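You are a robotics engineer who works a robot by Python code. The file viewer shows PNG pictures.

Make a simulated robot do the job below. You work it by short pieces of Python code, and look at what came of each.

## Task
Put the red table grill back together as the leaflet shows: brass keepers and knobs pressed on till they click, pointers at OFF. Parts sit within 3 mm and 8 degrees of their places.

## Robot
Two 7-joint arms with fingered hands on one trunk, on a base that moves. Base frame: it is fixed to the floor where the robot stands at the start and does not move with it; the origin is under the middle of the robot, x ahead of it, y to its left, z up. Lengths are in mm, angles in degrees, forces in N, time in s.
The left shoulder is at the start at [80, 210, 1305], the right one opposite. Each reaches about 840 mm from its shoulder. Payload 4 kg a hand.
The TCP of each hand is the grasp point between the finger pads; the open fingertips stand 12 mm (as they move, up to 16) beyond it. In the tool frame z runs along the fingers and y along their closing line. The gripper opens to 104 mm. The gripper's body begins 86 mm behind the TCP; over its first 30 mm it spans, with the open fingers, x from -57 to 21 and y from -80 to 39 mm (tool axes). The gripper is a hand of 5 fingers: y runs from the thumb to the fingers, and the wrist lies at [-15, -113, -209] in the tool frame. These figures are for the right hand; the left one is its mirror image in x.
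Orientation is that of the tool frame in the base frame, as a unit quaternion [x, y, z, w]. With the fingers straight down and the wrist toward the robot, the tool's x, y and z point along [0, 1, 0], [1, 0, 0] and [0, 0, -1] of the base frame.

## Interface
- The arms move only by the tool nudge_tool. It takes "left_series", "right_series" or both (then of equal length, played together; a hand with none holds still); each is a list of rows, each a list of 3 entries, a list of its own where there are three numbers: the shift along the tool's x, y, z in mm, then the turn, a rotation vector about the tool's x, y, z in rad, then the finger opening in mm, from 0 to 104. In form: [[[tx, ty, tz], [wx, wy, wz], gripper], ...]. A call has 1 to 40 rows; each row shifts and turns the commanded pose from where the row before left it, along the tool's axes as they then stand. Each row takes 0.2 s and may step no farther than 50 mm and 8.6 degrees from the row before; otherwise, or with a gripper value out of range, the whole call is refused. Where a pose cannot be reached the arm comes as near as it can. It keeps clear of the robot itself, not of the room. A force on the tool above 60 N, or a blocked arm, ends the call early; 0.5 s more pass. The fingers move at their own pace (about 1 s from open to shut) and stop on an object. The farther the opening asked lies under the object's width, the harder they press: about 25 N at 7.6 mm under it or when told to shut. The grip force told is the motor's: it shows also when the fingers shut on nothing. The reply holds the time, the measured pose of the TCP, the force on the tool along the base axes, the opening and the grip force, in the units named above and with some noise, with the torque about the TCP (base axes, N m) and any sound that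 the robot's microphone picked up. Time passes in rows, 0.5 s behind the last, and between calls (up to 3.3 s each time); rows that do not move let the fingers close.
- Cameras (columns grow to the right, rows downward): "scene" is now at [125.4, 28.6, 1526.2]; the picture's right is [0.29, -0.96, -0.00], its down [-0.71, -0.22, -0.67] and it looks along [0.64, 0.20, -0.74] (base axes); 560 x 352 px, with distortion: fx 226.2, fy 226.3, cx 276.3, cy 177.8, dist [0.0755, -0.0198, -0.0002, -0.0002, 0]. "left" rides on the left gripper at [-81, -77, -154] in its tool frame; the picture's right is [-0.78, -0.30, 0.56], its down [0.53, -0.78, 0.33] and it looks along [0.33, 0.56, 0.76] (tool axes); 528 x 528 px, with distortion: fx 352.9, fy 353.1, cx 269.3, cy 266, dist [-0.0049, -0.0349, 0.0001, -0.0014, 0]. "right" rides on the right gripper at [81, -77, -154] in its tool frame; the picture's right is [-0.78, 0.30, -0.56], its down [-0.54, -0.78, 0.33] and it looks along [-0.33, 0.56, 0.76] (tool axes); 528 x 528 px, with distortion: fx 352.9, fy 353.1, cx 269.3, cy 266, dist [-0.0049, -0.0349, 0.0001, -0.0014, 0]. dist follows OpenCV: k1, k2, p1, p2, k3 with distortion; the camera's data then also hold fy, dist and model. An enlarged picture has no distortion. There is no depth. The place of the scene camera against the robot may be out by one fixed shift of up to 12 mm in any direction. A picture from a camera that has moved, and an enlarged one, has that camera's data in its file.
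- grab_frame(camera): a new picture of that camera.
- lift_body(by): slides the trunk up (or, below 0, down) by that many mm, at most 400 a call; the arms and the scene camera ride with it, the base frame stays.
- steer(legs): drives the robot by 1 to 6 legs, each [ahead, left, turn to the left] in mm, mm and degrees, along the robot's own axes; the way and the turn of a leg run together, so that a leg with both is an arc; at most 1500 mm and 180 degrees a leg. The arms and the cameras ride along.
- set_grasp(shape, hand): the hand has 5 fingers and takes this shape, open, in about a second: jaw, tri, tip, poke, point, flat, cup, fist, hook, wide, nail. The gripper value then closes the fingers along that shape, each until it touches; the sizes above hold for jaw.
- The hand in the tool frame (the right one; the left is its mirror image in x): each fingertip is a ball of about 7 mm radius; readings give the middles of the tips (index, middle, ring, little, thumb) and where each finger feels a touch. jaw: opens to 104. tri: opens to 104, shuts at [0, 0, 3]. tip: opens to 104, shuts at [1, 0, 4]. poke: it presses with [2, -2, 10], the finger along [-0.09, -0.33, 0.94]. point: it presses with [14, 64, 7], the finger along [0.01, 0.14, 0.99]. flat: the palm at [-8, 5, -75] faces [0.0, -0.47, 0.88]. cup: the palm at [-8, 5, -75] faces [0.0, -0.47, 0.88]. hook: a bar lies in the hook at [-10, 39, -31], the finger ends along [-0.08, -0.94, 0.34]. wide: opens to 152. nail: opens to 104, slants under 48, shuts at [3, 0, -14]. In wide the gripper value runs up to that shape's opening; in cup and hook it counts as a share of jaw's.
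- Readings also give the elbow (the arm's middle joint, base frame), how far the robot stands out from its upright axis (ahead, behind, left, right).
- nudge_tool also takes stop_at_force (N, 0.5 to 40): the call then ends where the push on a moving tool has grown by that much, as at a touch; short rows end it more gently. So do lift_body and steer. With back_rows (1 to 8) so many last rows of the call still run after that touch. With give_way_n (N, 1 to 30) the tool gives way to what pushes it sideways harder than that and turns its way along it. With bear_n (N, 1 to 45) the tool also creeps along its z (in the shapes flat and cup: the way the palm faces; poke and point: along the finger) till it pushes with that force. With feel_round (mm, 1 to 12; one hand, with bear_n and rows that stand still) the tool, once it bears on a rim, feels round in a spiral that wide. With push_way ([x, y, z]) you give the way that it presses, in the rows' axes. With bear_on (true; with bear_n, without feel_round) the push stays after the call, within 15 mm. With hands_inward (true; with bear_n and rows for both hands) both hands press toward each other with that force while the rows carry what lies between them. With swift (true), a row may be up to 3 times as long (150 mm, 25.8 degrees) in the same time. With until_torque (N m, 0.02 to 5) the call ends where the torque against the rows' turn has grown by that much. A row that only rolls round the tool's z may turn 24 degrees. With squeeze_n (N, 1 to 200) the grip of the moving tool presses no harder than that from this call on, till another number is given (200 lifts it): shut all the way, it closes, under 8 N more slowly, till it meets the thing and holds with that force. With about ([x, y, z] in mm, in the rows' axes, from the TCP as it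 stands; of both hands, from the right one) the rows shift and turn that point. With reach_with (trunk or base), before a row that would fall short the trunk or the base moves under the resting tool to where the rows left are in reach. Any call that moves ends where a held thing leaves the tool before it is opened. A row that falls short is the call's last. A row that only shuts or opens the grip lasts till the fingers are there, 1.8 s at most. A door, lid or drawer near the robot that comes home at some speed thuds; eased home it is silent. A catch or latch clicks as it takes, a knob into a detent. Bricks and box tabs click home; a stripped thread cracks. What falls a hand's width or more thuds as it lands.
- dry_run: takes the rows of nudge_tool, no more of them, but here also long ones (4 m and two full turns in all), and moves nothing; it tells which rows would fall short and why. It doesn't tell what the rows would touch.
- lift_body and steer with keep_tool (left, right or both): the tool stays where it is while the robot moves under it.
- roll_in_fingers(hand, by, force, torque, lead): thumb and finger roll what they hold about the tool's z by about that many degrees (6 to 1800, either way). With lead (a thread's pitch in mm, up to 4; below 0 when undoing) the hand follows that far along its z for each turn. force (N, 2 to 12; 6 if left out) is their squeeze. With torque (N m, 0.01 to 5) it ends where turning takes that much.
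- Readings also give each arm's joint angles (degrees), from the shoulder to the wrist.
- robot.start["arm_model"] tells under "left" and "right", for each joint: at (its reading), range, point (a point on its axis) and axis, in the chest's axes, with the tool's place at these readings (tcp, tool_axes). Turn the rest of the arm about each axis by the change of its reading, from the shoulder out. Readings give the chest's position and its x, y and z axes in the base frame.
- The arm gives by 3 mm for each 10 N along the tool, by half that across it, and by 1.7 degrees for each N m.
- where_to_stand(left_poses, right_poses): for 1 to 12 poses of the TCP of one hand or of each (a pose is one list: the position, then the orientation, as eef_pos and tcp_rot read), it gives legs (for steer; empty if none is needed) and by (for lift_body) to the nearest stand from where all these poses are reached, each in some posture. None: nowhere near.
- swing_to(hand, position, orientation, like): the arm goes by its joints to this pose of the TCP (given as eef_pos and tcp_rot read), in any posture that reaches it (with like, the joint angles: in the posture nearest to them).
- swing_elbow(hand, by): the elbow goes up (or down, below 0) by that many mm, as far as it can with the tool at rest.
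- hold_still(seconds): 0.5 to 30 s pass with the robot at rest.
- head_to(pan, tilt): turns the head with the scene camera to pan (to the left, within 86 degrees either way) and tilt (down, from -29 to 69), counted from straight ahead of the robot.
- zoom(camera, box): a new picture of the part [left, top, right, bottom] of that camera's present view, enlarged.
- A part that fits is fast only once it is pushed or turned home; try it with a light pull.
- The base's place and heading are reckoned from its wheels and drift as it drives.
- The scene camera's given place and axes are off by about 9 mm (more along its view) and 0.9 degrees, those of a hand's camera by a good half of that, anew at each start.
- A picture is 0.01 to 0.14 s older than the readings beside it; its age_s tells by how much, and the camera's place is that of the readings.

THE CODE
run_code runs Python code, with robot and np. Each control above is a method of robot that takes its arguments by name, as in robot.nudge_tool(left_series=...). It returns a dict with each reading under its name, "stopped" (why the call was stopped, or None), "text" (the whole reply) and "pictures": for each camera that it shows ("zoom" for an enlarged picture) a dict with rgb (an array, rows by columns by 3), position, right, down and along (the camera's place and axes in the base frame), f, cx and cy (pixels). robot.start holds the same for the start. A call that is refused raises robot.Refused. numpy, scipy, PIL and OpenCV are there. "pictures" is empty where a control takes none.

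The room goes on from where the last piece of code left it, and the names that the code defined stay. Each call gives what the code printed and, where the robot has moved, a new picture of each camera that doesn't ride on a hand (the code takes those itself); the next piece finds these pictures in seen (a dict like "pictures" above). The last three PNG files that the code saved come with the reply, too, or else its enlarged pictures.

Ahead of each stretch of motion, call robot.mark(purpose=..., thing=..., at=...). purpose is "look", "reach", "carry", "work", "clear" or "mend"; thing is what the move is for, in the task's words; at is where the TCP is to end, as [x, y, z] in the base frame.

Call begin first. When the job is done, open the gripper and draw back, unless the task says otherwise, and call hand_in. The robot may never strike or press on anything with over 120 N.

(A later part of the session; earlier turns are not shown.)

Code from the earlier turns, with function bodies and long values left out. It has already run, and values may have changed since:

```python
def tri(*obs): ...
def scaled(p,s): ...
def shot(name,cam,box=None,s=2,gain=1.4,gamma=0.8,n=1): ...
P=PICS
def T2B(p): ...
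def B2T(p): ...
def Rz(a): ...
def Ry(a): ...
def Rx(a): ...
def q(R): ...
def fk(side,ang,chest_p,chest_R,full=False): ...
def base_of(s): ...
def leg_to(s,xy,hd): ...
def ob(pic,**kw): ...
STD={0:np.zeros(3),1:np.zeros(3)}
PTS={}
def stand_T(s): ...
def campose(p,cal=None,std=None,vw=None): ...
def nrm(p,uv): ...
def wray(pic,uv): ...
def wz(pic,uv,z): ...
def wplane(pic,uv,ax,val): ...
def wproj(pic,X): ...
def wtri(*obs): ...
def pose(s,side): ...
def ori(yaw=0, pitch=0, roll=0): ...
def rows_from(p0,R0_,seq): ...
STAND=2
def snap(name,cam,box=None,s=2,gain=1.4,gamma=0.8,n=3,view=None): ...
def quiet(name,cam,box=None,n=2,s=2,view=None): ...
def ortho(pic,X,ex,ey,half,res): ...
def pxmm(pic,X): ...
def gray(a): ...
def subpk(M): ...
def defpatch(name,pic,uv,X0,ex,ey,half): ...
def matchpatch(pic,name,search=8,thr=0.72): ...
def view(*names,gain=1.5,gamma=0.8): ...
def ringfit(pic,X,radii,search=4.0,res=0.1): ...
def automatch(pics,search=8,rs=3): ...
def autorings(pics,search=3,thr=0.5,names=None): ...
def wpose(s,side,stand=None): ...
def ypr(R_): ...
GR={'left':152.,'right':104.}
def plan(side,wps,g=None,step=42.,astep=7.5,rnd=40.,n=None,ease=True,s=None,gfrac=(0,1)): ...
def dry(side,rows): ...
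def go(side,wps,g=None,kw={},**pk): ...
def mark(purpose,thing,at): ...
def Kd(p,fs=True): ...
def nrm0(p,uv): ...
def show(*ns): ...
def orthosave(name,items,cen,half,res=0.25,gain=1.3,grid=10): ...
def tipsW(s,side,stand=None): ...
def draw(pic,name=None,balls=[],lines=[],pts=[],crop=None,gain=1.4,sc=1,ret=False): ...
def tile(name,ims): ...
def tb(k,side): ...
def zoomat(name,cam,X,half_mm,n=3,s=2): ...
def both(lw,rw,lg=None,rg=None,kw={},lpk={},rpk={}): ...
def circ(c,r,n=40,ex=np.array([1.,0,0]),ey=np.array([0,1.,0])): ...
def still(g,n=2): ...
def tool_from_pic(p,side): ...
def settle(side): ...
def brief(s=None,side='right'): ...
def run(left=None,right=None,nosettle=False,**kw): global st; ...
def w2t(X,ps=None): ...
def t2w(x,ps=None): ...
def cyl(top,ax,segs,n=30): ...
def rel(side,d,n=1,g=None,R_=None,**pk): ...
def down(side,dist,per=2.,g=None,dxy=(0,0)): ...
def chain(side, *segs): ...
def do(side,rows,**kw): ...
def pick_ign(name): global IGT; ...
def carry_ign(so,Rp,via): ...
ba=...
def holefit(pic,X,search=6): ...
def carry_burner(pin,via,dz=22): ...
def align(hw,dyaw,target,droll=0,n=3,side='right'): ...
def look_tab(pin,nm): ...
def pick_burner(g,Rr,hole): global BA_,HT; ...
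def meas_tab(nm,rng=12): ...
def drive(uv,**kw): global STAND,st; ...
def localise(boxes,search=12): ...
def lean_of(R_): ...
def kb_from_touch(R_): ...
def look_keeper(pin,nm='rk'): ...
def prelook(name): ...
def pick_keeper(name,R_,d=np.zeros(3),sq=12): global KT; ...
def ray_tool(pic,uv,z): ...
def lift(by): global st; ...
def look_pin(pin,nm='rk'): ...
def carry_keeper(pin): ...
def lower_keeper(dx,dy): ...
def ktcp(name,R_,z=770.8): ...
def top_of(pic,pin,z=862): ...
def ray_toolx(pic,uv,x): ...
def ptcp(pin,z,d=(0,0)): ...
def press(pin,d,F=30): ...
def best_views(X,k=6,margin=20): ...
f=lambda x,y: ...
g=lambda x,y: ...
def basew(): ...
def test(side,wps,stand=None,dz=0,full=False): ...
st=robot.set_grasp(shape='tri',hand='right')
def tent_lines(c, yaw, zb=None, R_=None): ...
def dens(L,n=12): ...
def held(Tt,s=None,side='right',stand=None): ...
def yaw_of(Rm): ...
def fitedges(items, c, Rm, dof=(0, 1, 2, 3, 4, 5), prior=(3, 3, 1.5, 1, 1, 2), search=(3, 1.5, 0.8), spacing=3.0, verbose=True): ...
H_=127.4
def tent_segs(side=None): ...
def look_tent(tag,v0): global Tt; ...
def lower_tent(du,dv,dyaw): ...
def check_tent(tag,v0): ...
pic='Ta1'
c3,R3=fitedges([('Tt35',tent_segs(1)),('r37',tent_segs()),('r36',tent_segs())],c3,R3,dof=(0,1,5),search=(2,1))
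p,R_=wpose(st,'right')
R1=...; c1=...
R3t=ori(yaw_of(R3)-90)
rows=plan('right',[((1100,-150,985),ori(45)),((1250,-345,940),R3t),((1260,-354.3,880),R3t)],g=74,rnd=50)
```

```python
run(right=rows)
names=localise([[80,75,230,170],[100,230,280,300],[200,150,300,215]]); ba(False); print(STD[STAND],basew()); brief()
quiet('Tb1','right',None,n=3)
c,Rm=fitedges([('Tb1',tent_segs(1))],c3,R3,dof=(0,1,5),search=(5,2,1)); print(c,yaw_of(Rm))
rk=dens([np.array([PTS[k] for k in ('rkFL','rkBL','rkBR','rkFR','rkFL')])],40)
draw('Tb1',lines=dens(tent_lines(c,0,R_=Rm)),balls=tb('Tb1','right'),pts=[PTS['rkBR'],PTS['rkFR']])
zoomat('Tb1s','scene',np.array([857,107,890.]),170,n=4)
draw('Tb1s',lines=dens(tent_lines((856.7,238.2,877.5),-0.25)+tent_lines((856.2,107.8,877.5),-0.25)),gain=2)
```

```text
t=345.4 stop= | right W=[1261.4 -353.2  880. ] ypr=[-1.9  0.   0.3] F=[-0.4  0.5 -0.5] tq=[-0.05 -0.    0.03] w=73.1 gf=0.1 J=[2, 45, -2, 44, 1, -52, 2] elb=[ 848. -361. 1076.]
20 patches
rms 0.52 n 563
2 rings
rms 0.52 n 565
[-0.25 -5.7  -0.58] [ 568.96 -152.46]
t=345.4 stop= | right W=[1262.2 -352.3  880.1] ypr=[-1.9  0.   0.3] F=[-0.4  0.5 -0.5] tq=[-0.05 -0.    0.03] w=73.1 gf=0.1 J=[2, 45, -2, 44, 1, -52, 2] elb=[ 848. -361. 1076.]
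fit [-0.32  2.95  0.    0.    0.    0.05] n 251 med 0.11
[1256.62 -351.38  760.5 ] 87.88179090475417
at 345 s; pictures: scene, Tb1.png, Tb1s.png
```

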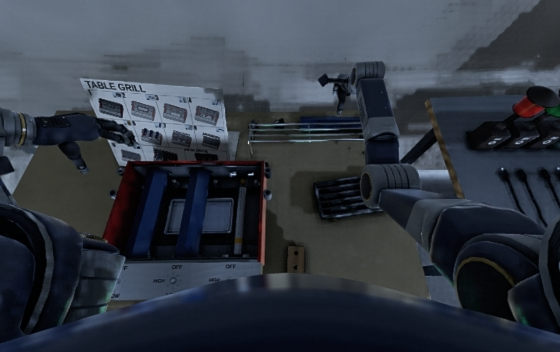

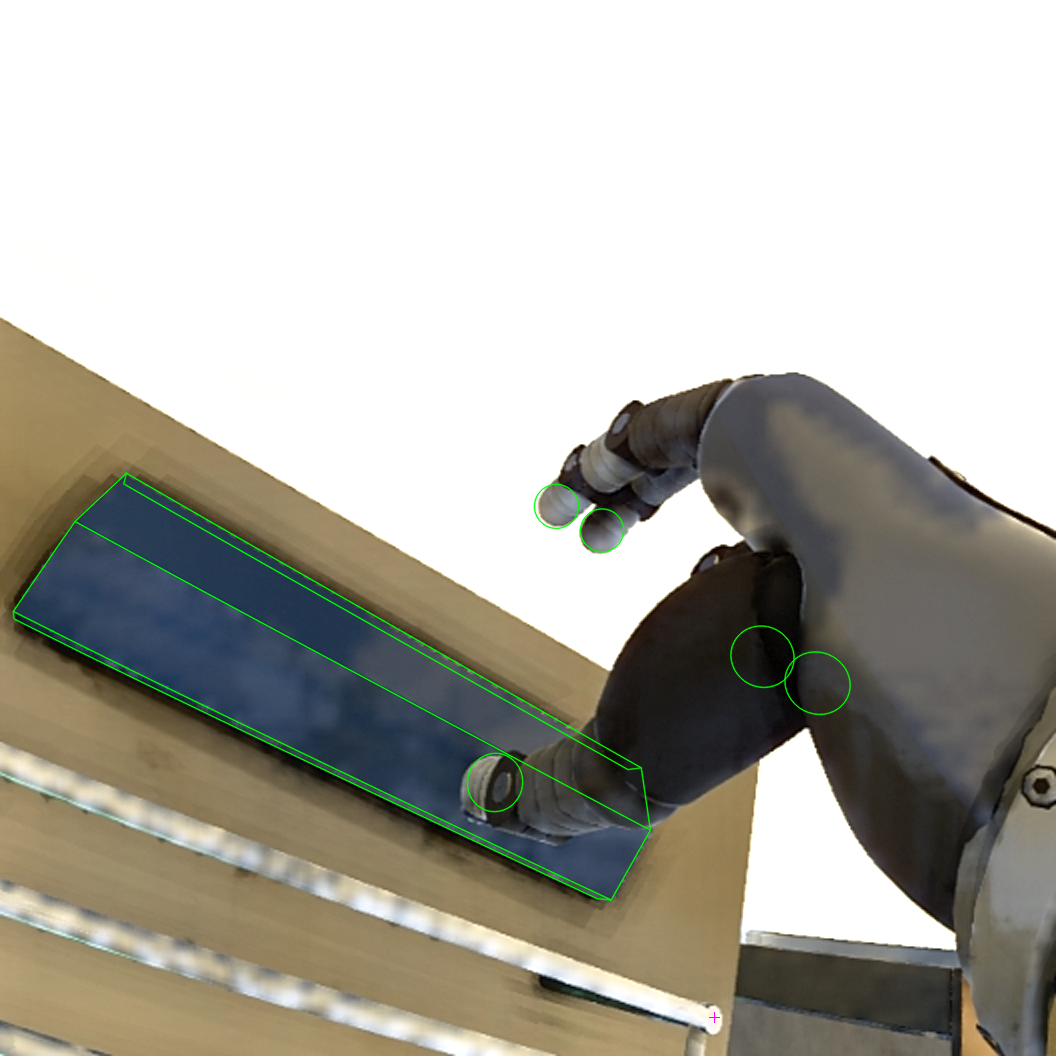

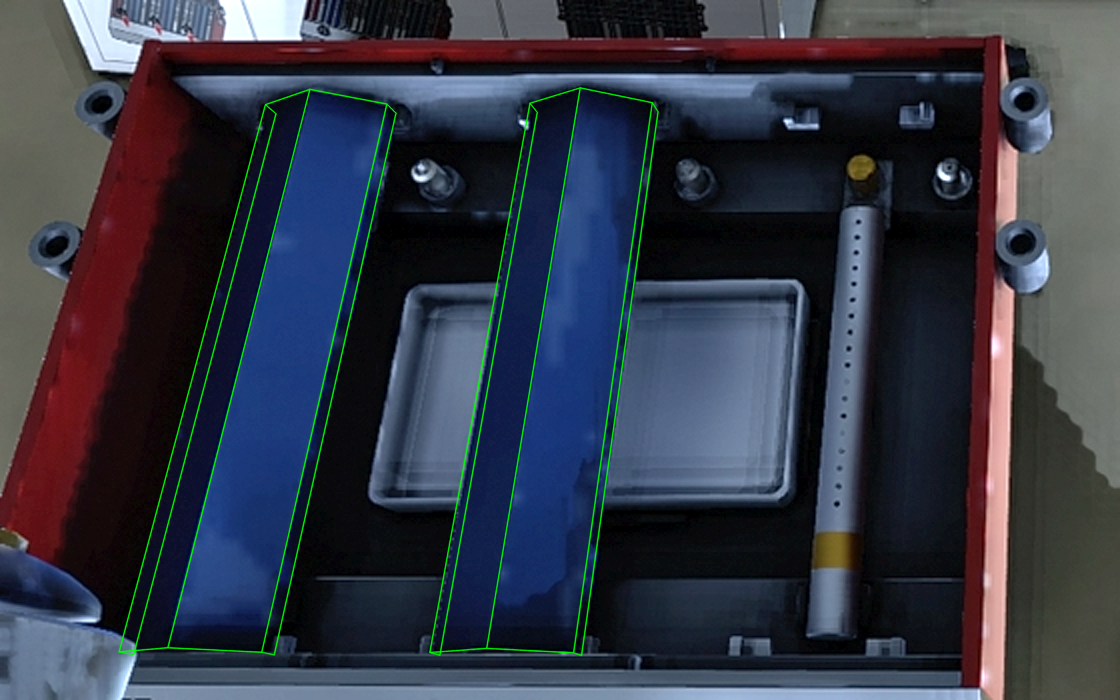

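```python
c1,R1=fitedges([('Tb1s',tent_segs(-1)),('Ta6l',tent_segs(1)),('Ta6s',tent_segs(-1))],(856,107,877.5),Rz(-0.3),dof=(0,1,2,3,4,5),prior=(1,2,2,2,1,1),search=(3,2,1)); print('M tent',c1+R1@[-H_,0,0],c1+R1@[H_,0,0])
c3,R3=c,Rm
p,R_=wpose(st,'right')
rows=plan('right',[((1260,-351.8,815),R3t),((1258.3,-351.8,778),R3t)],g=73,step=22,rnd=10)
run(right=rows+down('right',9,1.5,g=73),stop_at_force=3); print(tipsW(st,'right'))
```

```text
fit [-0.25 -0.22 -0.14 -1.14 -0.62 -0.22] n 505 med 0.21
M tent [728.36 107.92 875.96] [983.13 105.63 878.77]
t=351.2 stop=stopped in row 13 (right hand): the force on the tool changed by as much as was asked; the commanded pose now lies on the row's line, as far along as  | right W=[1257.8 -353.1  772.3] ypr=[-2.4  0.1 -0.4] F=[ 0.  -0.5  1.8] tq=[-0.04 -0.1   0.04] w=73.4 gf=0.1 J=[1, 49, -2, 16, -1, -28, 4] elb=[ 865. -359. 1093.]
   + right_touch : [None, [-11.0, 44.0, 12.2], None, None, None]
[[1300.77 -345.68  767.6 ]
 [1301.12 -363.51  768.11]
 [1249.79 -377.97  828.16]
 [1247.2  -389.53  834.54]
 [1212.57 -350.85  769.26]]
at 351 s; pictures: scene
```

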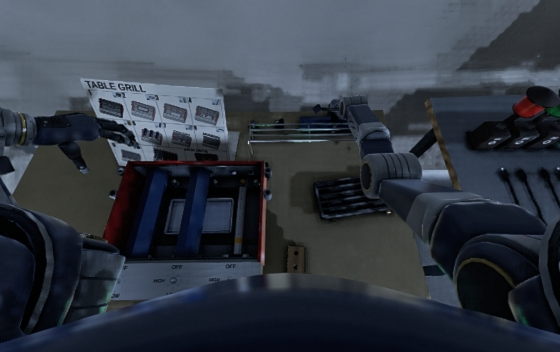

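```python
run(right=rel('right',[0,0,0.8],n=1,g=66)+still(50,5),squeeze_n=12); print(tipsW(st,'right'))
assert st['right_gripper_force']>10
quiet('Tb2','right',None,n=3)
c,Rm=fitedges([('Tb2',tent_segs(1))],c3+[1,0,0],R3,dof=(0,1,5))
p,R_=wpose(st,'right'); Tt=(R_.T@(c-p),R_.T@Rm@Rz(180)); print(Tt[0],c,yaw_of(Rm))
draw('Tb2',lines=dens(tent_lines(c,0,R_=Rm)),sc=0.7)
tgt=np.array([855.3,-22.0,878.]); Rt=Rz(-0.3)@Tt[1].T; pt=tgt-Rt@Tt[0]; print(pt,ypr(Rt))
mark('carry','heat tent 3 of 3',pt)
go('right',[(p+[0,0,30],R_),(p+[0,0,110],R_)],step=25,rnd=15)
rows=plan('right',[((1215,-335,950),ori(5)),((1040,-200,985),ori(45)),((880,-50,980),ori(85)),((pt[0],pt[1],965),Rt),(pt+[0,0,46],Rt)],step=38,rnd=35); print(len(rows),dry('right',rows))
```

```text
t=353.7 stop= | right W=[1256.4 -355.8  772.4] ypr=[-2.5 -0.2 -0.3] F=[ 0.4 -0.3  1. ] tq=[-0.   -0.01 -0.05] w=54.4 gf=12.4 J=[1, 48, -2, 17, -1, -28, 4] elb=[ 862. -359. 1091.]
   + right_touch : [[9.0, 31.1, 3.7], [-9.5, 30.7, 2.1], None, None, [-0.3, -29.5, 3.1]]
[[1291.32 -348.19  767.8 ]
 [1291.71 -367.01  769.31]
 [1251.26 -381.25  838.33]
 [1248.51 -391.92  842.3 ]
 [1221.21 -353.84  769.56]]
fit [-0.75  1.86  0.    0.    0.    0.11] n 157 med 0.14
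[ 6.32  0.26 11.82] [1256.87 -349.52  760.5 ] 87.98992939467314
[861.55 -22.31 889.86] [89.22 -0.17 -0.35]
t=355.3 stop= | right W=[1256.8 -353.2  882.7] ypr=[-2.3 -0.1 -0.4] F=[ 0.9 -0.1 -2.1] tq=[-0.05  0.05 -0.04] w=54.1 gf=12.0 J=[1, 43, -2, 47, -1, -53, 3] elb=[ 844. -360. 1072.]
   + right_touch : [[8.9, 30.9, 3.7], [-8.7, 30.8, 2.4], None, None, [-0.4, -28.5, 2.3]]
18 every row is in reach
at 355 s; pictures: scene, Tb2.png
```

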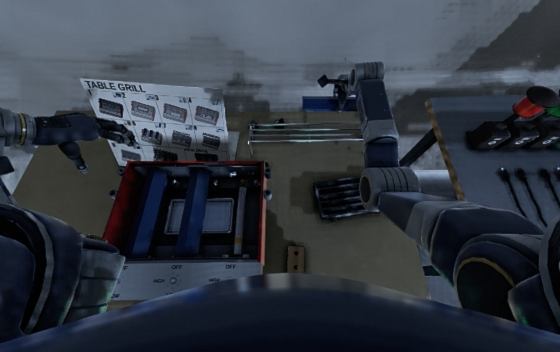

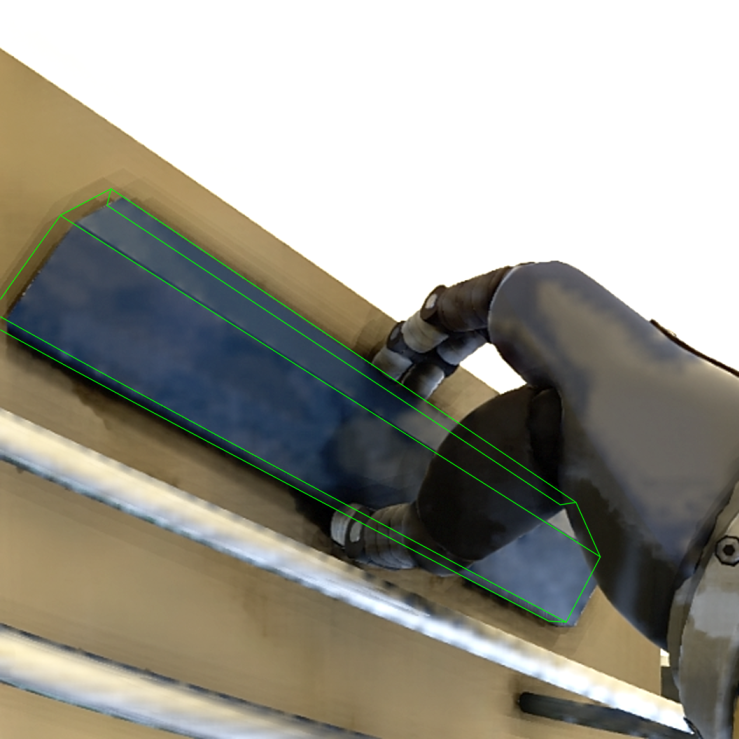

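```python
quiet('Tb3','right',None,n=3)
Tt=(np.array([0.5,0.8,11.8]),Tt[1]); c,Rm=held(Tt)
c,Rm=fitedges([('Tb3',tent_segs(-1))],c,Rm,dof=(0,1,4,5),search=(3,1.5,0.8))
p,R_=wpose(st,'right'); Tt=(R_.T@(c-p),R_.T@Rm); print(Tt[0])
draw('Tb3',lines=dens(tent_lines(c,0,R_=Rm)),sc=0.7)
Rt=Rz(-0.3)@Tt[1].T; pt=tgt-Rt@Tt[0]; print(pt,ypr(Rt))
rows=plan('right',[((1215,-335,950),ori(5)),((1040,-200,985),ori(45)),((880,-50,980),ori(85)),((pt[0],pt[1],965),Rt),(pt+[0,0,46],Rt)],step=38,rnd=35); print(len(rows),dry('right',rows))
```

```text
fit [-0.57  1.93  0.    0.    0.77 -0.39] n 196 med 0.09
[ 2.41  0.15 11.79]
[857.64 -22.29 889.8 ] [89.61  0.59 -0.32]
18 every row is in reach
at 355 s; pictures: scene, Tb3.png
```

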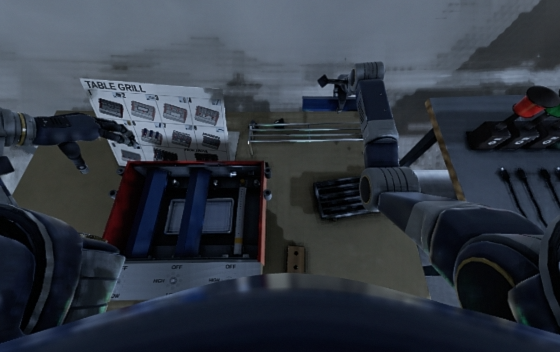

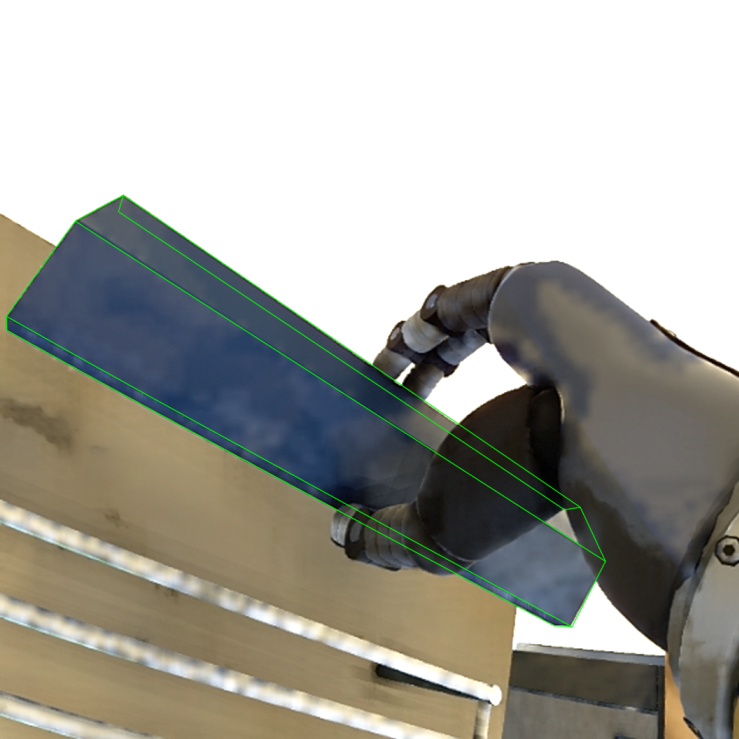

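```python
c,Rm=fitedges([('Tb3',tent_segs(-1))],*held((Tt[0],wpose(P['Tb2']['st'],'right')[1].T@Rz(87.8+180))),dof=(0,1,3,5),search=(2,1))
p,R_=wpose(st,'right'); Tt=(R_.T@(c-p),R_.T@Rm); Rt=Rz(-0.3)@Tt[1].T; pt=tgt-Rt@Tt[0]; print(pt,ypr(Rt))
go('right',[((1215,-335,950),ori(5)),((1040,-200,985),ori(45)),((880,-50,980),ori(85)),((pt[0],pt[1],965),Rt),(pt+[0,0,42],Rt)],step=38,rnd=35)
c1,R1,c2=look_tent('Tb4',-22.0)
```

```text
fit [ 0.1  -0.11  0.    0.1   0.   -0.12] n 196 med 0.1
[857.5  -22.24 889.81] [89.54 -0.17 -0.45]
t=359.9 stop= | right W=[857.8 -21.  931. ] ypr=[89.3 -0.2 -0.7] F=[-0.2  0.6 -0.4] tq=[ 0.01 -0.04  0.02] w=54.2 gf=11.7 J=[-22, 13, -27, 101, 28, -82, -35] elb=[ 707. -344. 1008.]
   + right_touch : [[8.6, 30.4, 3.6], [-9.2, 31.0, 4.6], None, None, [0.9, -28.9, 2.7]]
pred [855.68 -20.75 919.13] -0.579709384072932 [ 0. -0.  1.]
fit [-0.27 -0.13  0.    0.    0.07 -0.51] n 180 med 0.14
hand cam [855.41 -20.88 919.13] -1.0853907961402778 [ 0. -0.  1.]
fit [-0.09 -0.95  0.    0.    0.    0.  ] n 91 med 0.13
scene front end [727.94 -19.42 918.67] hand [728.03 -18.47 918.67] [982.79 -23.29 919.59]
at 360 s; pictures: scene, Tb4r.png, Tb4s.png
```

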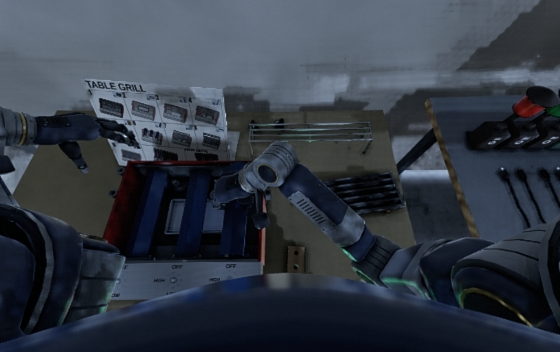

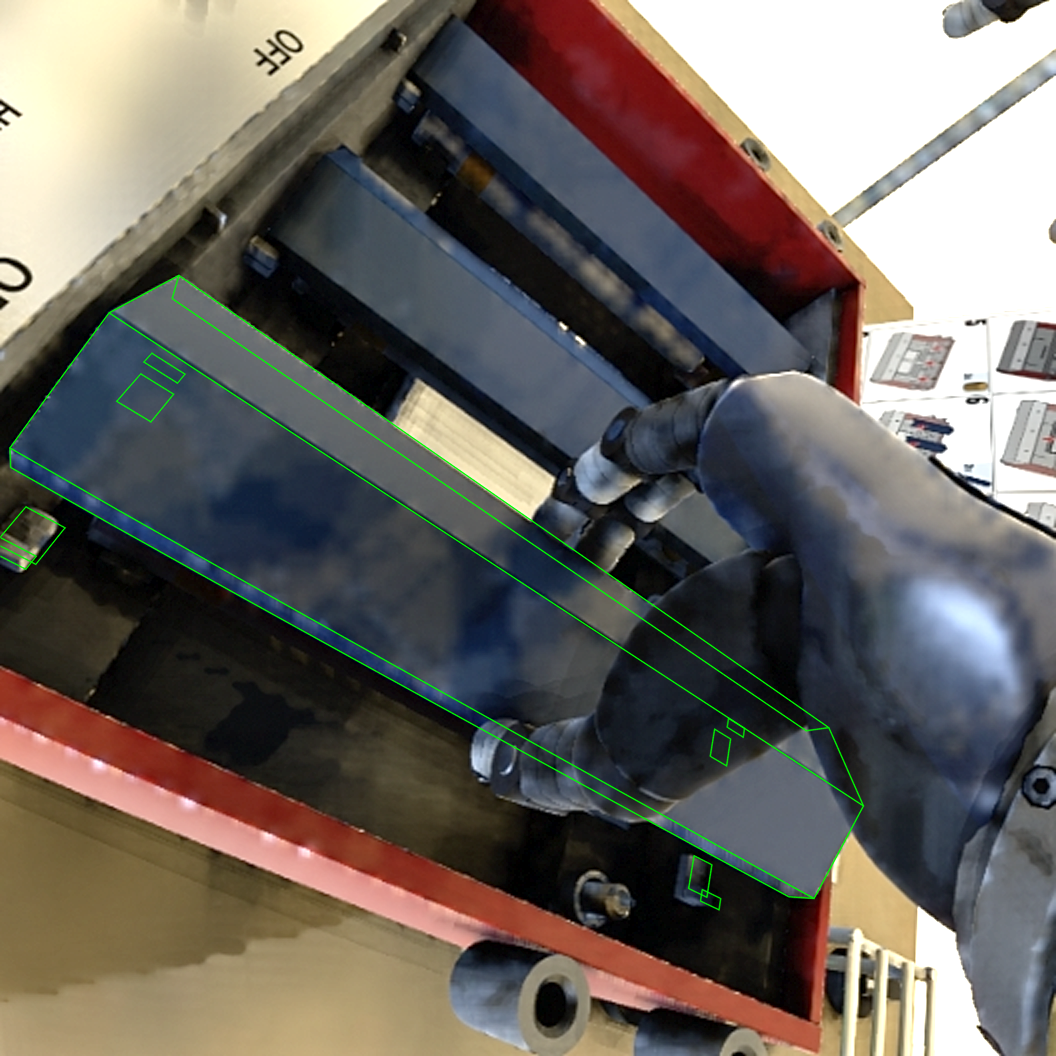

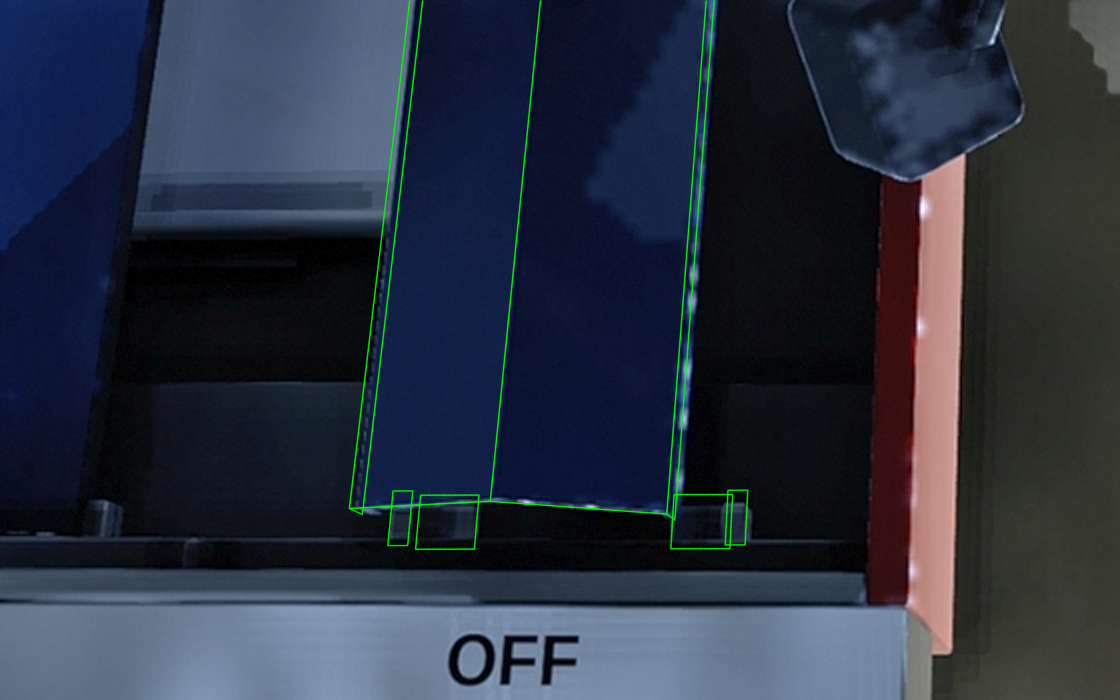

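```python
p,R_=wpose(st,'right'); Tt=(R_.T@(c1-p),R_.T@R1)
run(right=plan('right',[(p+[0,-0.6,-8],Rz(0.72)@R_)],n=2,ease=False)+down('right',21,4.2),stop_at_force=4)
c1,R1,c2=look_tent('Tb5',-22.0)
zoomat('Tb5b','right',np.array([980,-45,885.]),40); zoomat('Tb5l','left',np.array([978,0,885.]),50)
v0=-22
br=[np.array([[u1,v0+s*a,z],[u1,v0+s*b_,z],[u2,v0+s*b_,z],[u2,v0+s*a,z],[u1,v0+s*a,z]])+[0,dv,0] for s in(1,-1) for (u1,u2,dv) in ((725,735,0.4),(985,975,-0.4)) for a,b_,z in ((32,36,885),(20,32,877))]
tile('a',[draw(k,lines=dens(tent_lines(c1,0,R_=R1)+br),ret=True,sc=0.75,gain=2.5) for k in ('Tb5b','Tb5l')])
```

```text
t=361.9 stop=stopped in row 7 (right hand): the force on the tool changed by as much as was asked; the commanded pose now lies on the row's line, as far along as t | right W=[859.8 -23.8 909.9] ypr=[89.8 -0.3 -0.7] F=[-0.1  0.  -0.7] tq=[-0.01 -0.04  0.01] w=54.4 gf=11.9 J=[-22, 12, -27, 98, 28, -79, -38] elb=[ 698. -348. 1006.]
   + right_touch : [[9.6, 29.3, 4.5], [-9.0, 30.2, 3.6], None, None, [1.1, -30.3, 3.7]]
pred [857.34 -23.71 898.12] -0.5630294443004279 [ 0. -0.  1.]
fit [-1.13  1.76  0.    0.    1.51  1.6 ] n 80 med 0.19
hand cam [856.21 -21.94 898.12] 1.0380361933028506 [-0.02 -0.    1.  ]
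fit [-1.46 -3.21  0.    0.    0.    0.  ] n 59 med 0.11
scene front end [727.4  -27.46 901.02] hand [728.87 -24.25 901.02] [983.56 -19.64 895.22]
at 362 s; pictures: scene, Tb5r.png, Tb5s.png, a.png
```

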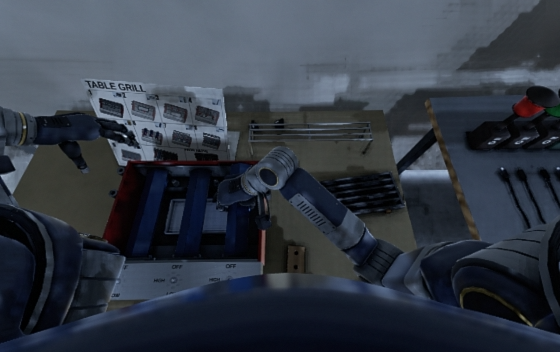

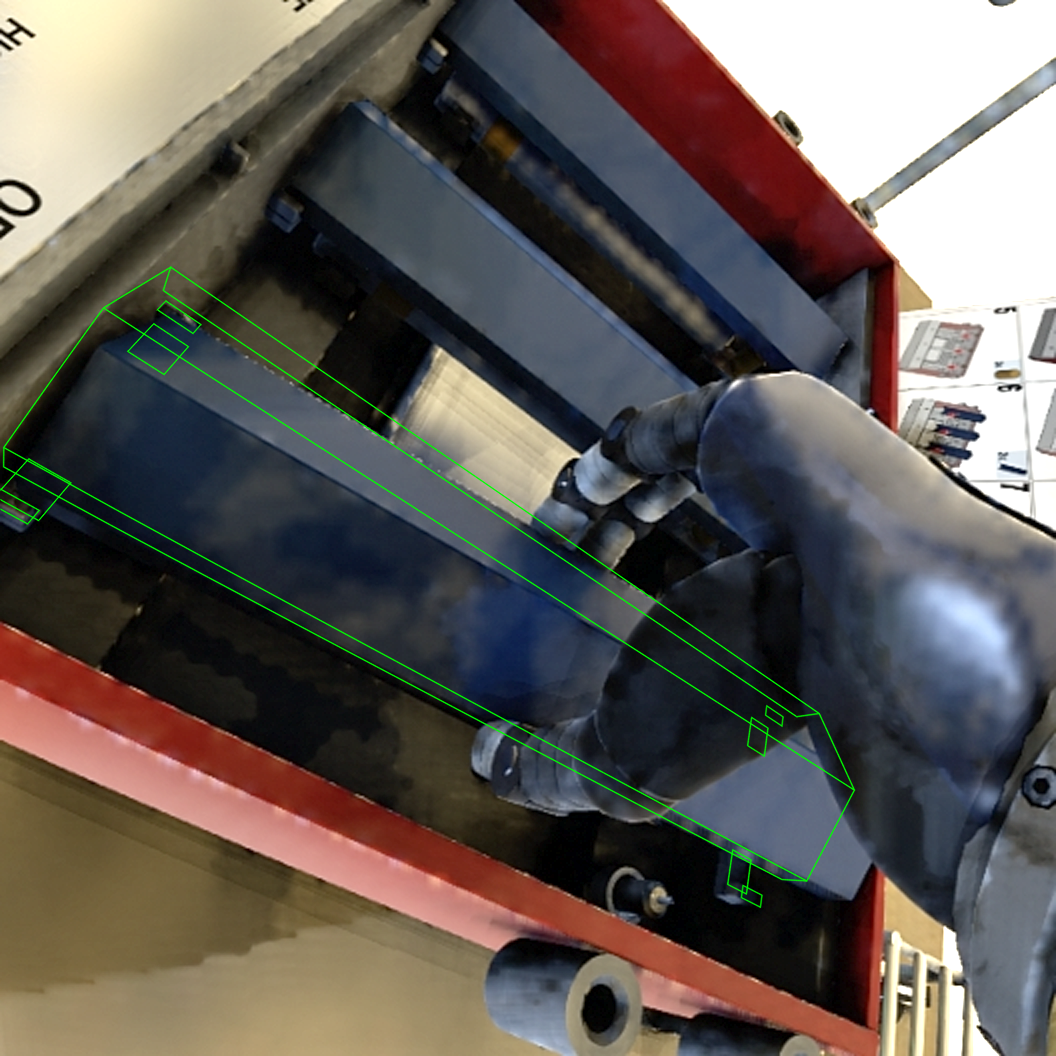

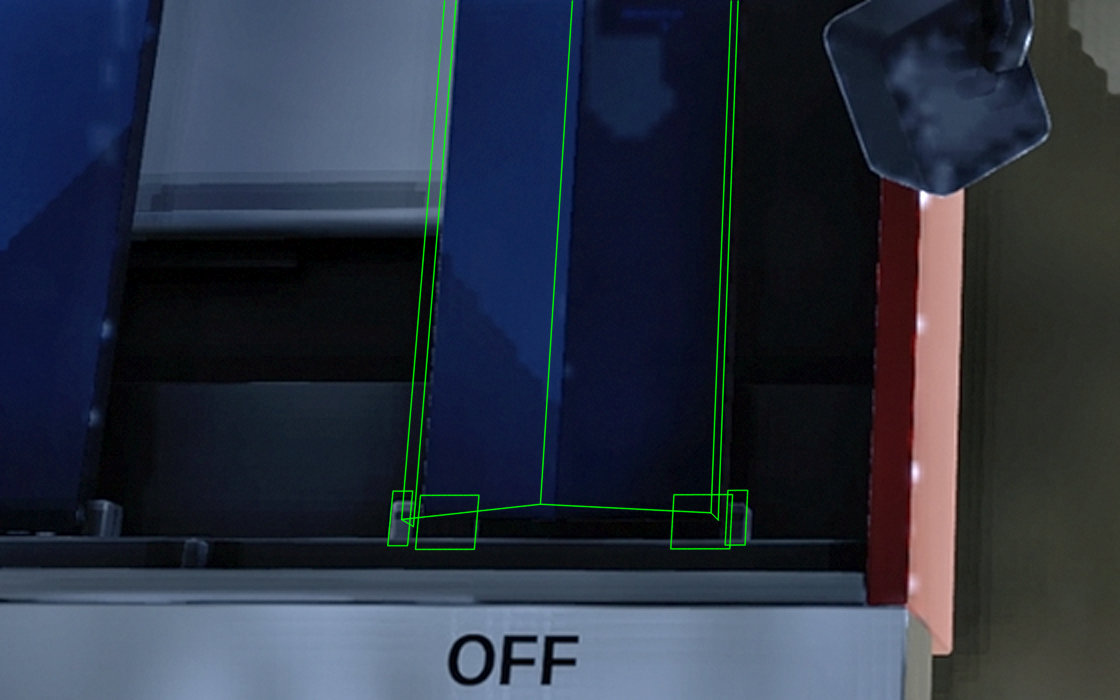

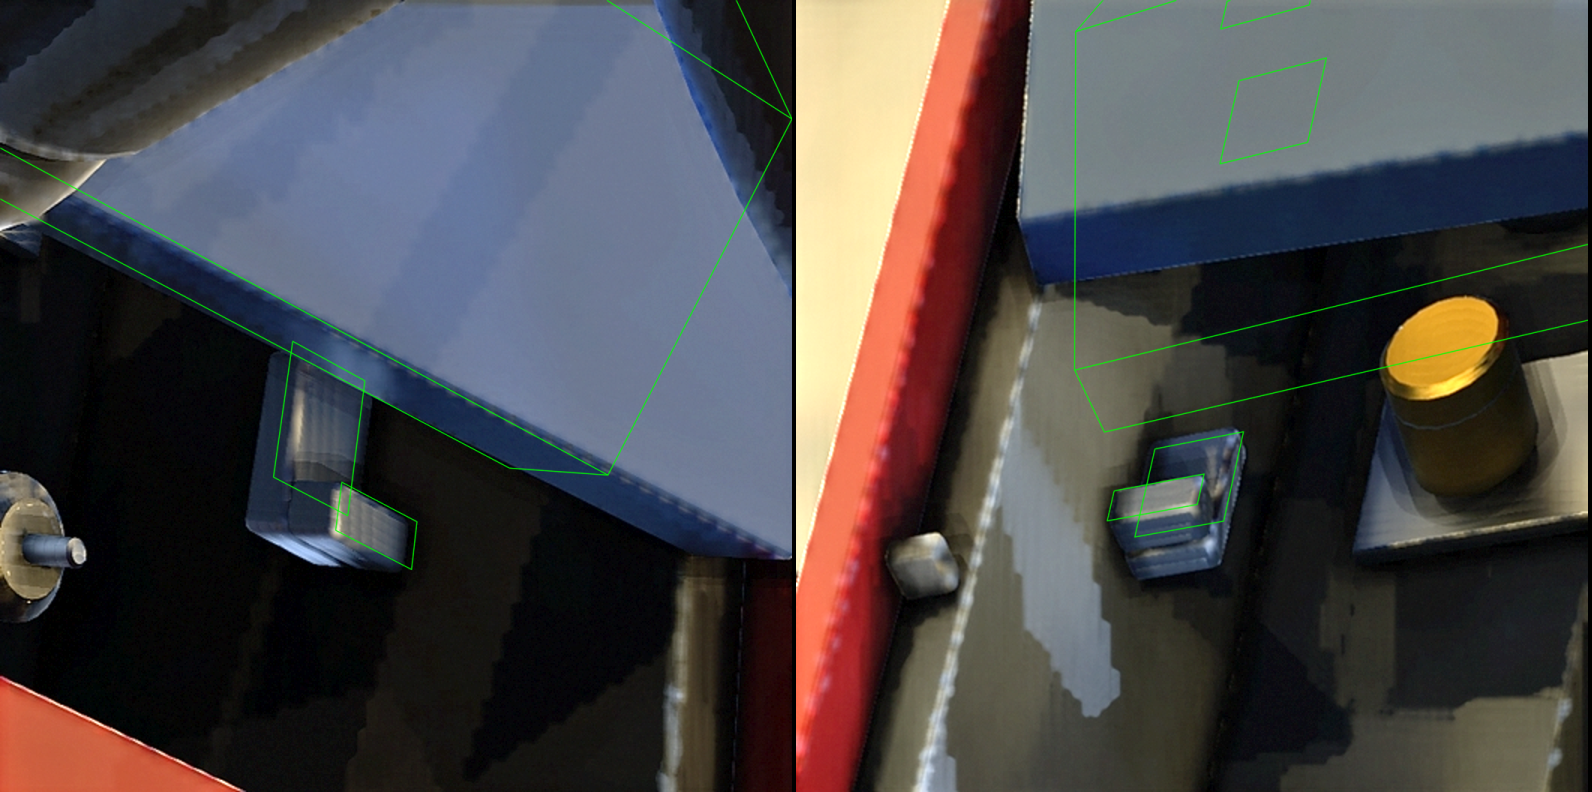

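```python
c,Rm=held(Tt); p,R_=wpose(st,'right')
D=Ry(-5.8); c0=p+[0,0,-4]+D@(c-p+[0,0,4])
c1,R1=fitedges([('Tb5r',tent_segs(-1)),('Tb5b',tent_segs(-1))],c0,D@Rm,dof=(0,1,2,4,5),prior=(2,1,1,1,3,2),search=(5,3,1.5,0.8))
print('hand cam',c1+R1@[-H_,0,0],c1+R1@[H_,0,0],yaw_of(R1),np.degrees(np.arcsin(R1[2,0])))
c2,R2=fitedges([('Tb5l',tent_segs(1)),('Tb5s',tent_segs())],c1,R1,dof=(0,1,5),search=(3,1.5,0.8))
print('other cams',c2+R2@[-H_,0,0],c2+R2@[H_,0,0],yaw_of(R2))
tile('a',[draw(k,lines=dens(tent_lines(c1,0,R_=R1)+br),ret=True,sc=0.75,gain=2.5) for k in ('Tb5r','Tb5l')]); draw('Tb5s',lines=dens(tent_lines(c1,0,R_=R1)),gain=3)
```

```text
fit [ 0.75 -0.37  0.7   0.   -0.45  0.18] n 205 med 0.15
hand cam [732.31 -23.22 884.3 ] [985.49 -24.93 912.94] -0.3864346689740057 6.453677514774878
fit [ 0.45 -0.11  0.    0.    0.    0.19] n 104 med 0.07
other cams [732.76 -23.75 884.3 ] [985.94 -24.61 912.94] -0.19372918637898673
at 362 s; pictures: a.png, Tb5s.png
```

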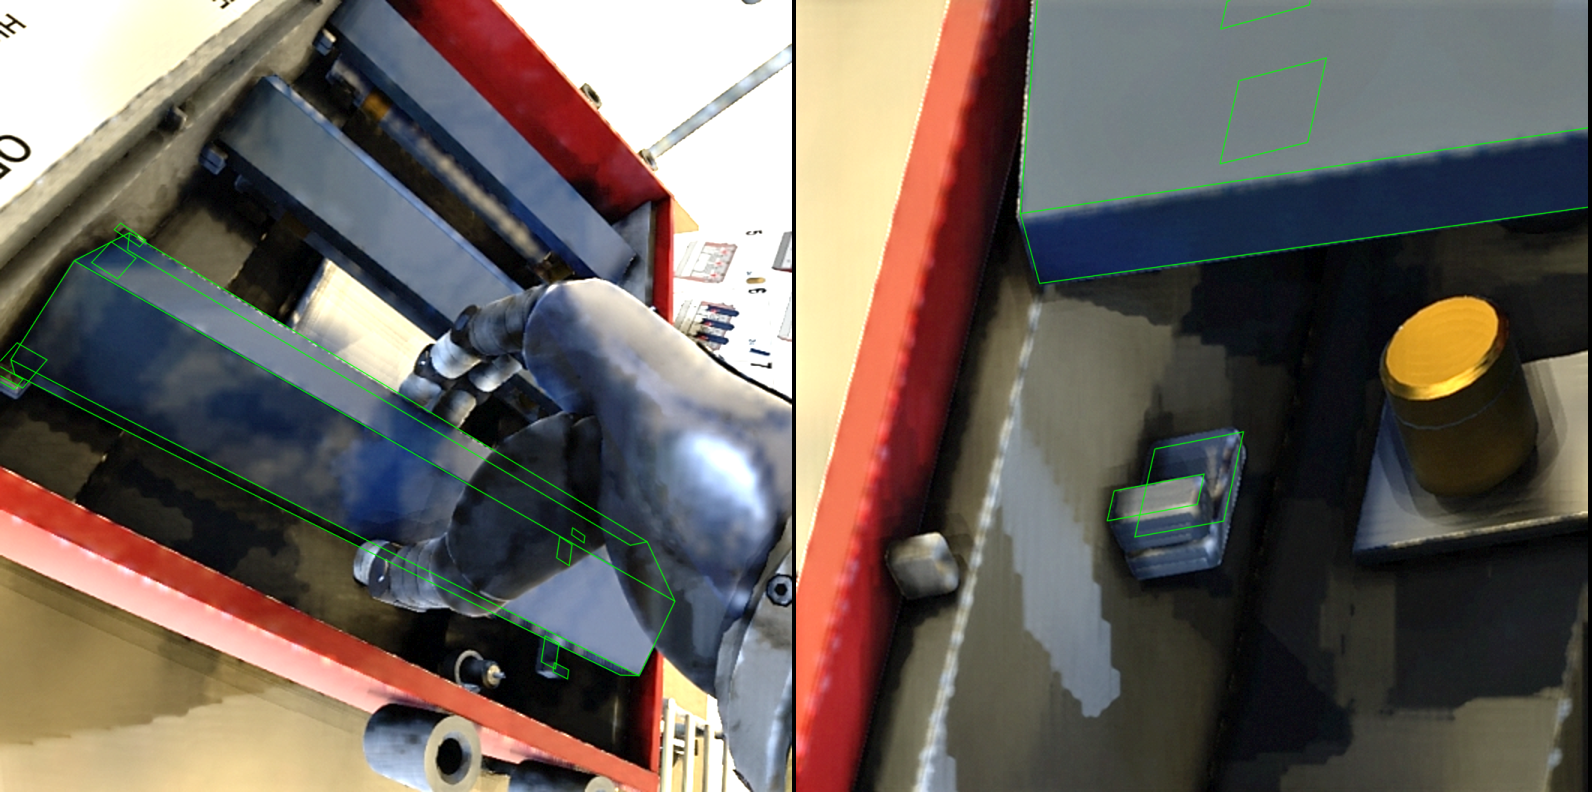

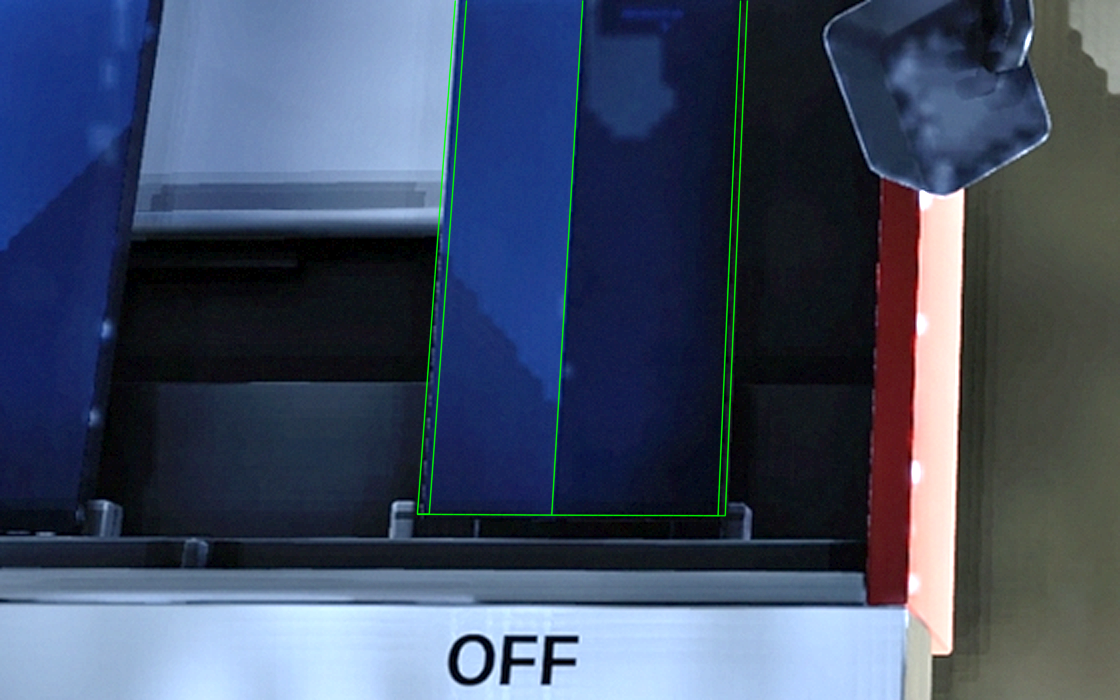

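```python
mark('mend','heat tent 3 of 3',(857,-22.3,890))
p,R_=wpose(st,'right'); Tt=(R_.T@(c1-p),R_.T@R1); cc=(c1+c2)/2
d=np.array([-3.0,1.5,0.8]); D=Ry(6.4)
rows=plan('right',[(p+d,R_)],n=2,ease=False)
rows=chain('right',([(p+d,R_)],dict(n=2,ease=False)),([(cc+d+[0,0,-5]+D@(p-cc),D@R_)],dict(n=4)))
run(right=rows,stop_at_force=5)
def look2(tag,v0):
    global Tt
    quiet(tag+'r','right',None,n=3); zoomat(tag+'s','scene',np.array([760,v0,895.]),75); zoomat(tag+'b','right',np.array([980,v0-23,890.]),40); zoomat(tag+'l','left',np.array([978,v0+22,890.]),50)
    c,Rm=held(Tt)
    c1,R1=fitedges([(tag+'r',tent_segs(-1)),(tag+'b',tent_segs(-1))],c,Rm,dof=(0,1,2,4,5),prior=(2,1,1,1,3,2),search=(4,2,0.8))
    print('hand cam',c1+R1@[-H_,0,0],c1+R1@[H_,0,0],yaw_of(R1),np.degrees(np.arcsin(R1[2,0])))
    c2,R2=fitedges([(tag+'l',tent_segs(1)),(tag+'s',tent_segs())],c1,R1,dof=(0,1,5),search=(3,1.5,0.8))
    print('other cams',c2+R2@[-H_,0,0],c2+R2@[H_,0,0],yaw_of(R2))
    tile('a',[draw(tag+k,lines=dens(tent_lines(c1,0,R_=R1)),ret=True,sc=0.48,gain=2.5) for k in 'bls'])
    p,R_=wpose(st,'right'); Tt=(R_.T@(c1-p),R_.T@R1); return c1,R1,c2,R2
c1,R1,c2,R2=look2('Tb6',-22)
```

```text
t=363.4 stop= | right W=[856.2 -21.6 905.2] ypr=[90.2 -0.3  5.7] F=[-0.   0.2 -3.1] tq=[0.02 0.02 0.01] w=54.4 gf=11.9 J=[-21, 14, -26, 94, 34, -81, -38] elb=[ 707. -343. 1011.]
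   + right_touch : [[9.4, 30.7, 3.7], [-9.6, 29.9, 3.5], None, None, [1.3, -30.8, 3.4]]
fit [-0.37 -0.26  1.13  0.    2.38 -0.17] n 181 med 0.16
hand cam [726.41 -21.72 900.38] [981.   -22.68 890.01] -0.21714139892462844 -2.333170780572138
fit [0.41 0.12 0.   0.   0.   1.19] n 97 med 0.15
other cams [726.84 -24.23 900.38] [981.39 -19.92 890.01] 0.9704936039159259
at 363 s; pictures: scene, a.png
```

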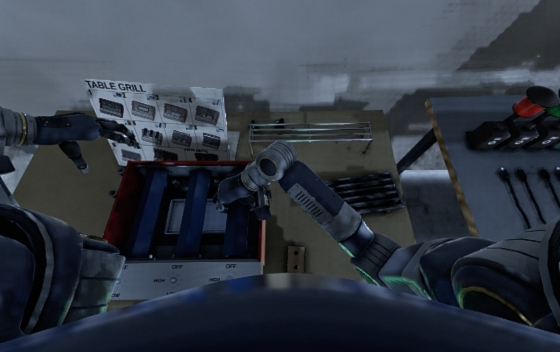

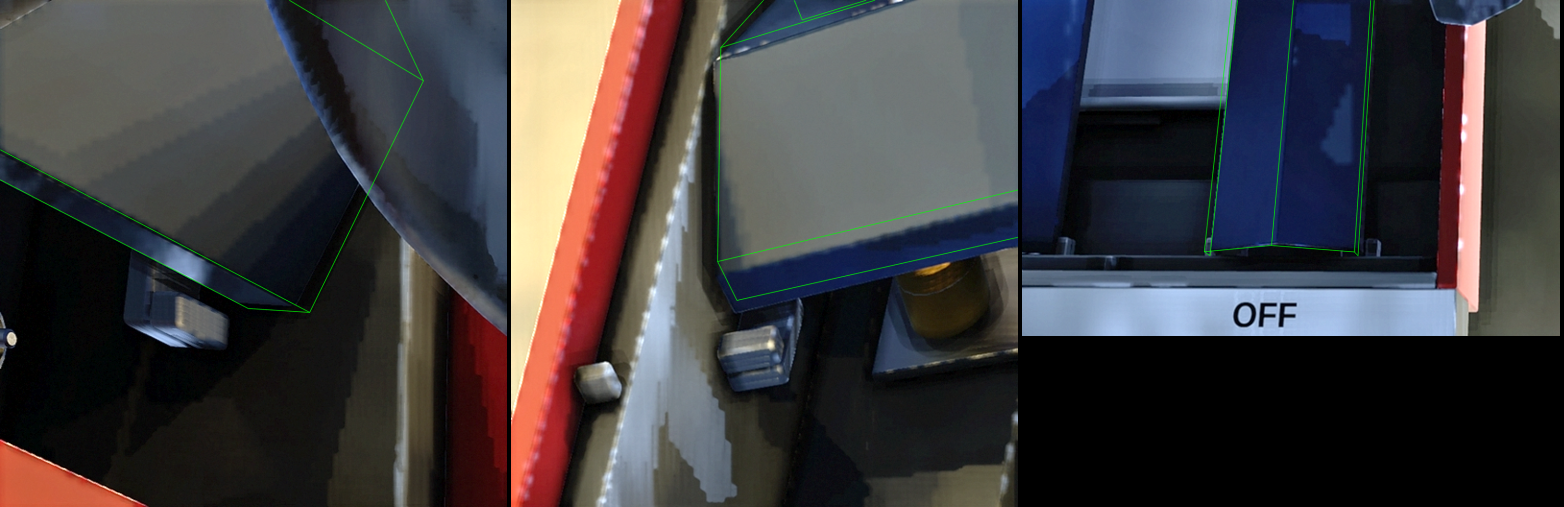

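```python
def fitall(tag,c,Rm):
    c1,R1=fitedges([(tag+'r',tent_segs(-1)),(tag+'b',tent_segs(-1)),(tag+'l',tent_segs(1)),(tag+'s',tent_segs())],c,Rm,prior=(2,2,2,1,3,2),search=(4,3,1.5,0.8))
    print('all',c1+R1@[-H_,0,0],c1+R1@[H_,0,0],yaw_of(R1),np.degrees(np.arcsin(R1[2,:2])))
    tile('a',[draw(tag+k,lines=dens(tent_lines(c1,0,R_=R1)),ret=True,sc=0.48,gain=2.5) for k in 'bls']); return c1,R1
c1,R1=fitall('Tb6',c1+[0,0,-1],R1)
```

```text
fit [ 0.08 -0.25  0.57 -1.31  0.64  0.34] n 251 med 0.07
all [726.55 -22.59 901.37] [981.01 -22.31 888.17] 0.06312650825792204 [-2.97 -1.42]
at 363 s; pictures: a.png
```

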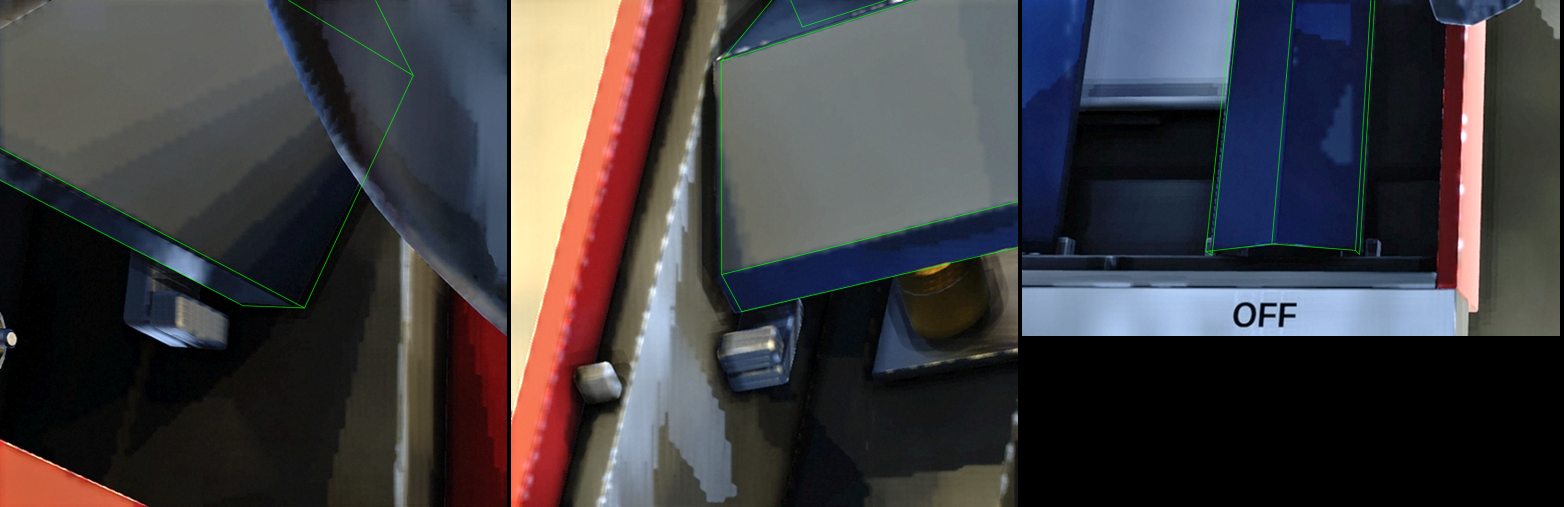

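```python
mark('carry','heat tent 3 of 3',(857,-22.3,889))
p,R_=wpose(st,'right'); Tt=(R_.T@(c1-p),R_.T@R1); D=Rz(-0.25)@Ry(-2.7)
rows=plan('right',[(c1+[0.8,0.2,-8]+D@(p-c1),D@R_)],n=3,ease=False)+[[[0,0,0],[0,0,0],50.]]*0
Rn=D@R_; rows+=[[(Rn.T@np.array([0,0,-1.8])).tolist(),[0,0,0],GR['right']]]*9
run(right=rows,stop_at_force=5); c,Rm=held(Tt); print(c)
c1,R1,c2,R2=look2('Tb7',-22); c1,R1=fitall('Tb7',c1,R1)
```

```text
t=365.7 stop=stopped in row 9 (right hand): the force on the tool changed by as much as was asked; the commanded pose now lies on the row's line, as far along as t | right W=[857.5 -21.  891.9] ypr=[90.1 -0.1  3.3] F=[ 0.3  0.2 -1.9] tq=[ 0.    0.   -0.02] w=54.4 gf=12.0 J=[-21, 12, -26, 94, 32, -78, -40] elb=[ 698. -350. 1010.]
   + right_touch : [[9.8, 30.4, 3.7], [-9.2, 29.8, 3.5], None, None, [1.3, -30.2, 3.2]]
[855.58 -21.8  881.39]
fit [ 0.15  0.12 -0.54  0.    0.56  0.08] n 188 med 0.07
hand cam [728.36 -21.89 883.39] [983.1  -21.46 878.32] 0.09759603532858487 -1.1386877604178711
fit [-1.6  -1.29  0.    0.    0.   -0.31] n 144 med 0.07
other cams [726.75 -22.5  883.39] [981.5  -23.43 878.32] -0.20892583532172143
fit [-1.69 -0.89  1.57 -0.36  0.02  0.16] n 323 med 0.09
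all [726.66 -23.12 885.01] [981.41 -22.01 879.84] 0.24917380297278674 [-1.16 -1.51]
at 366 s; pictures: scene, a.png
```

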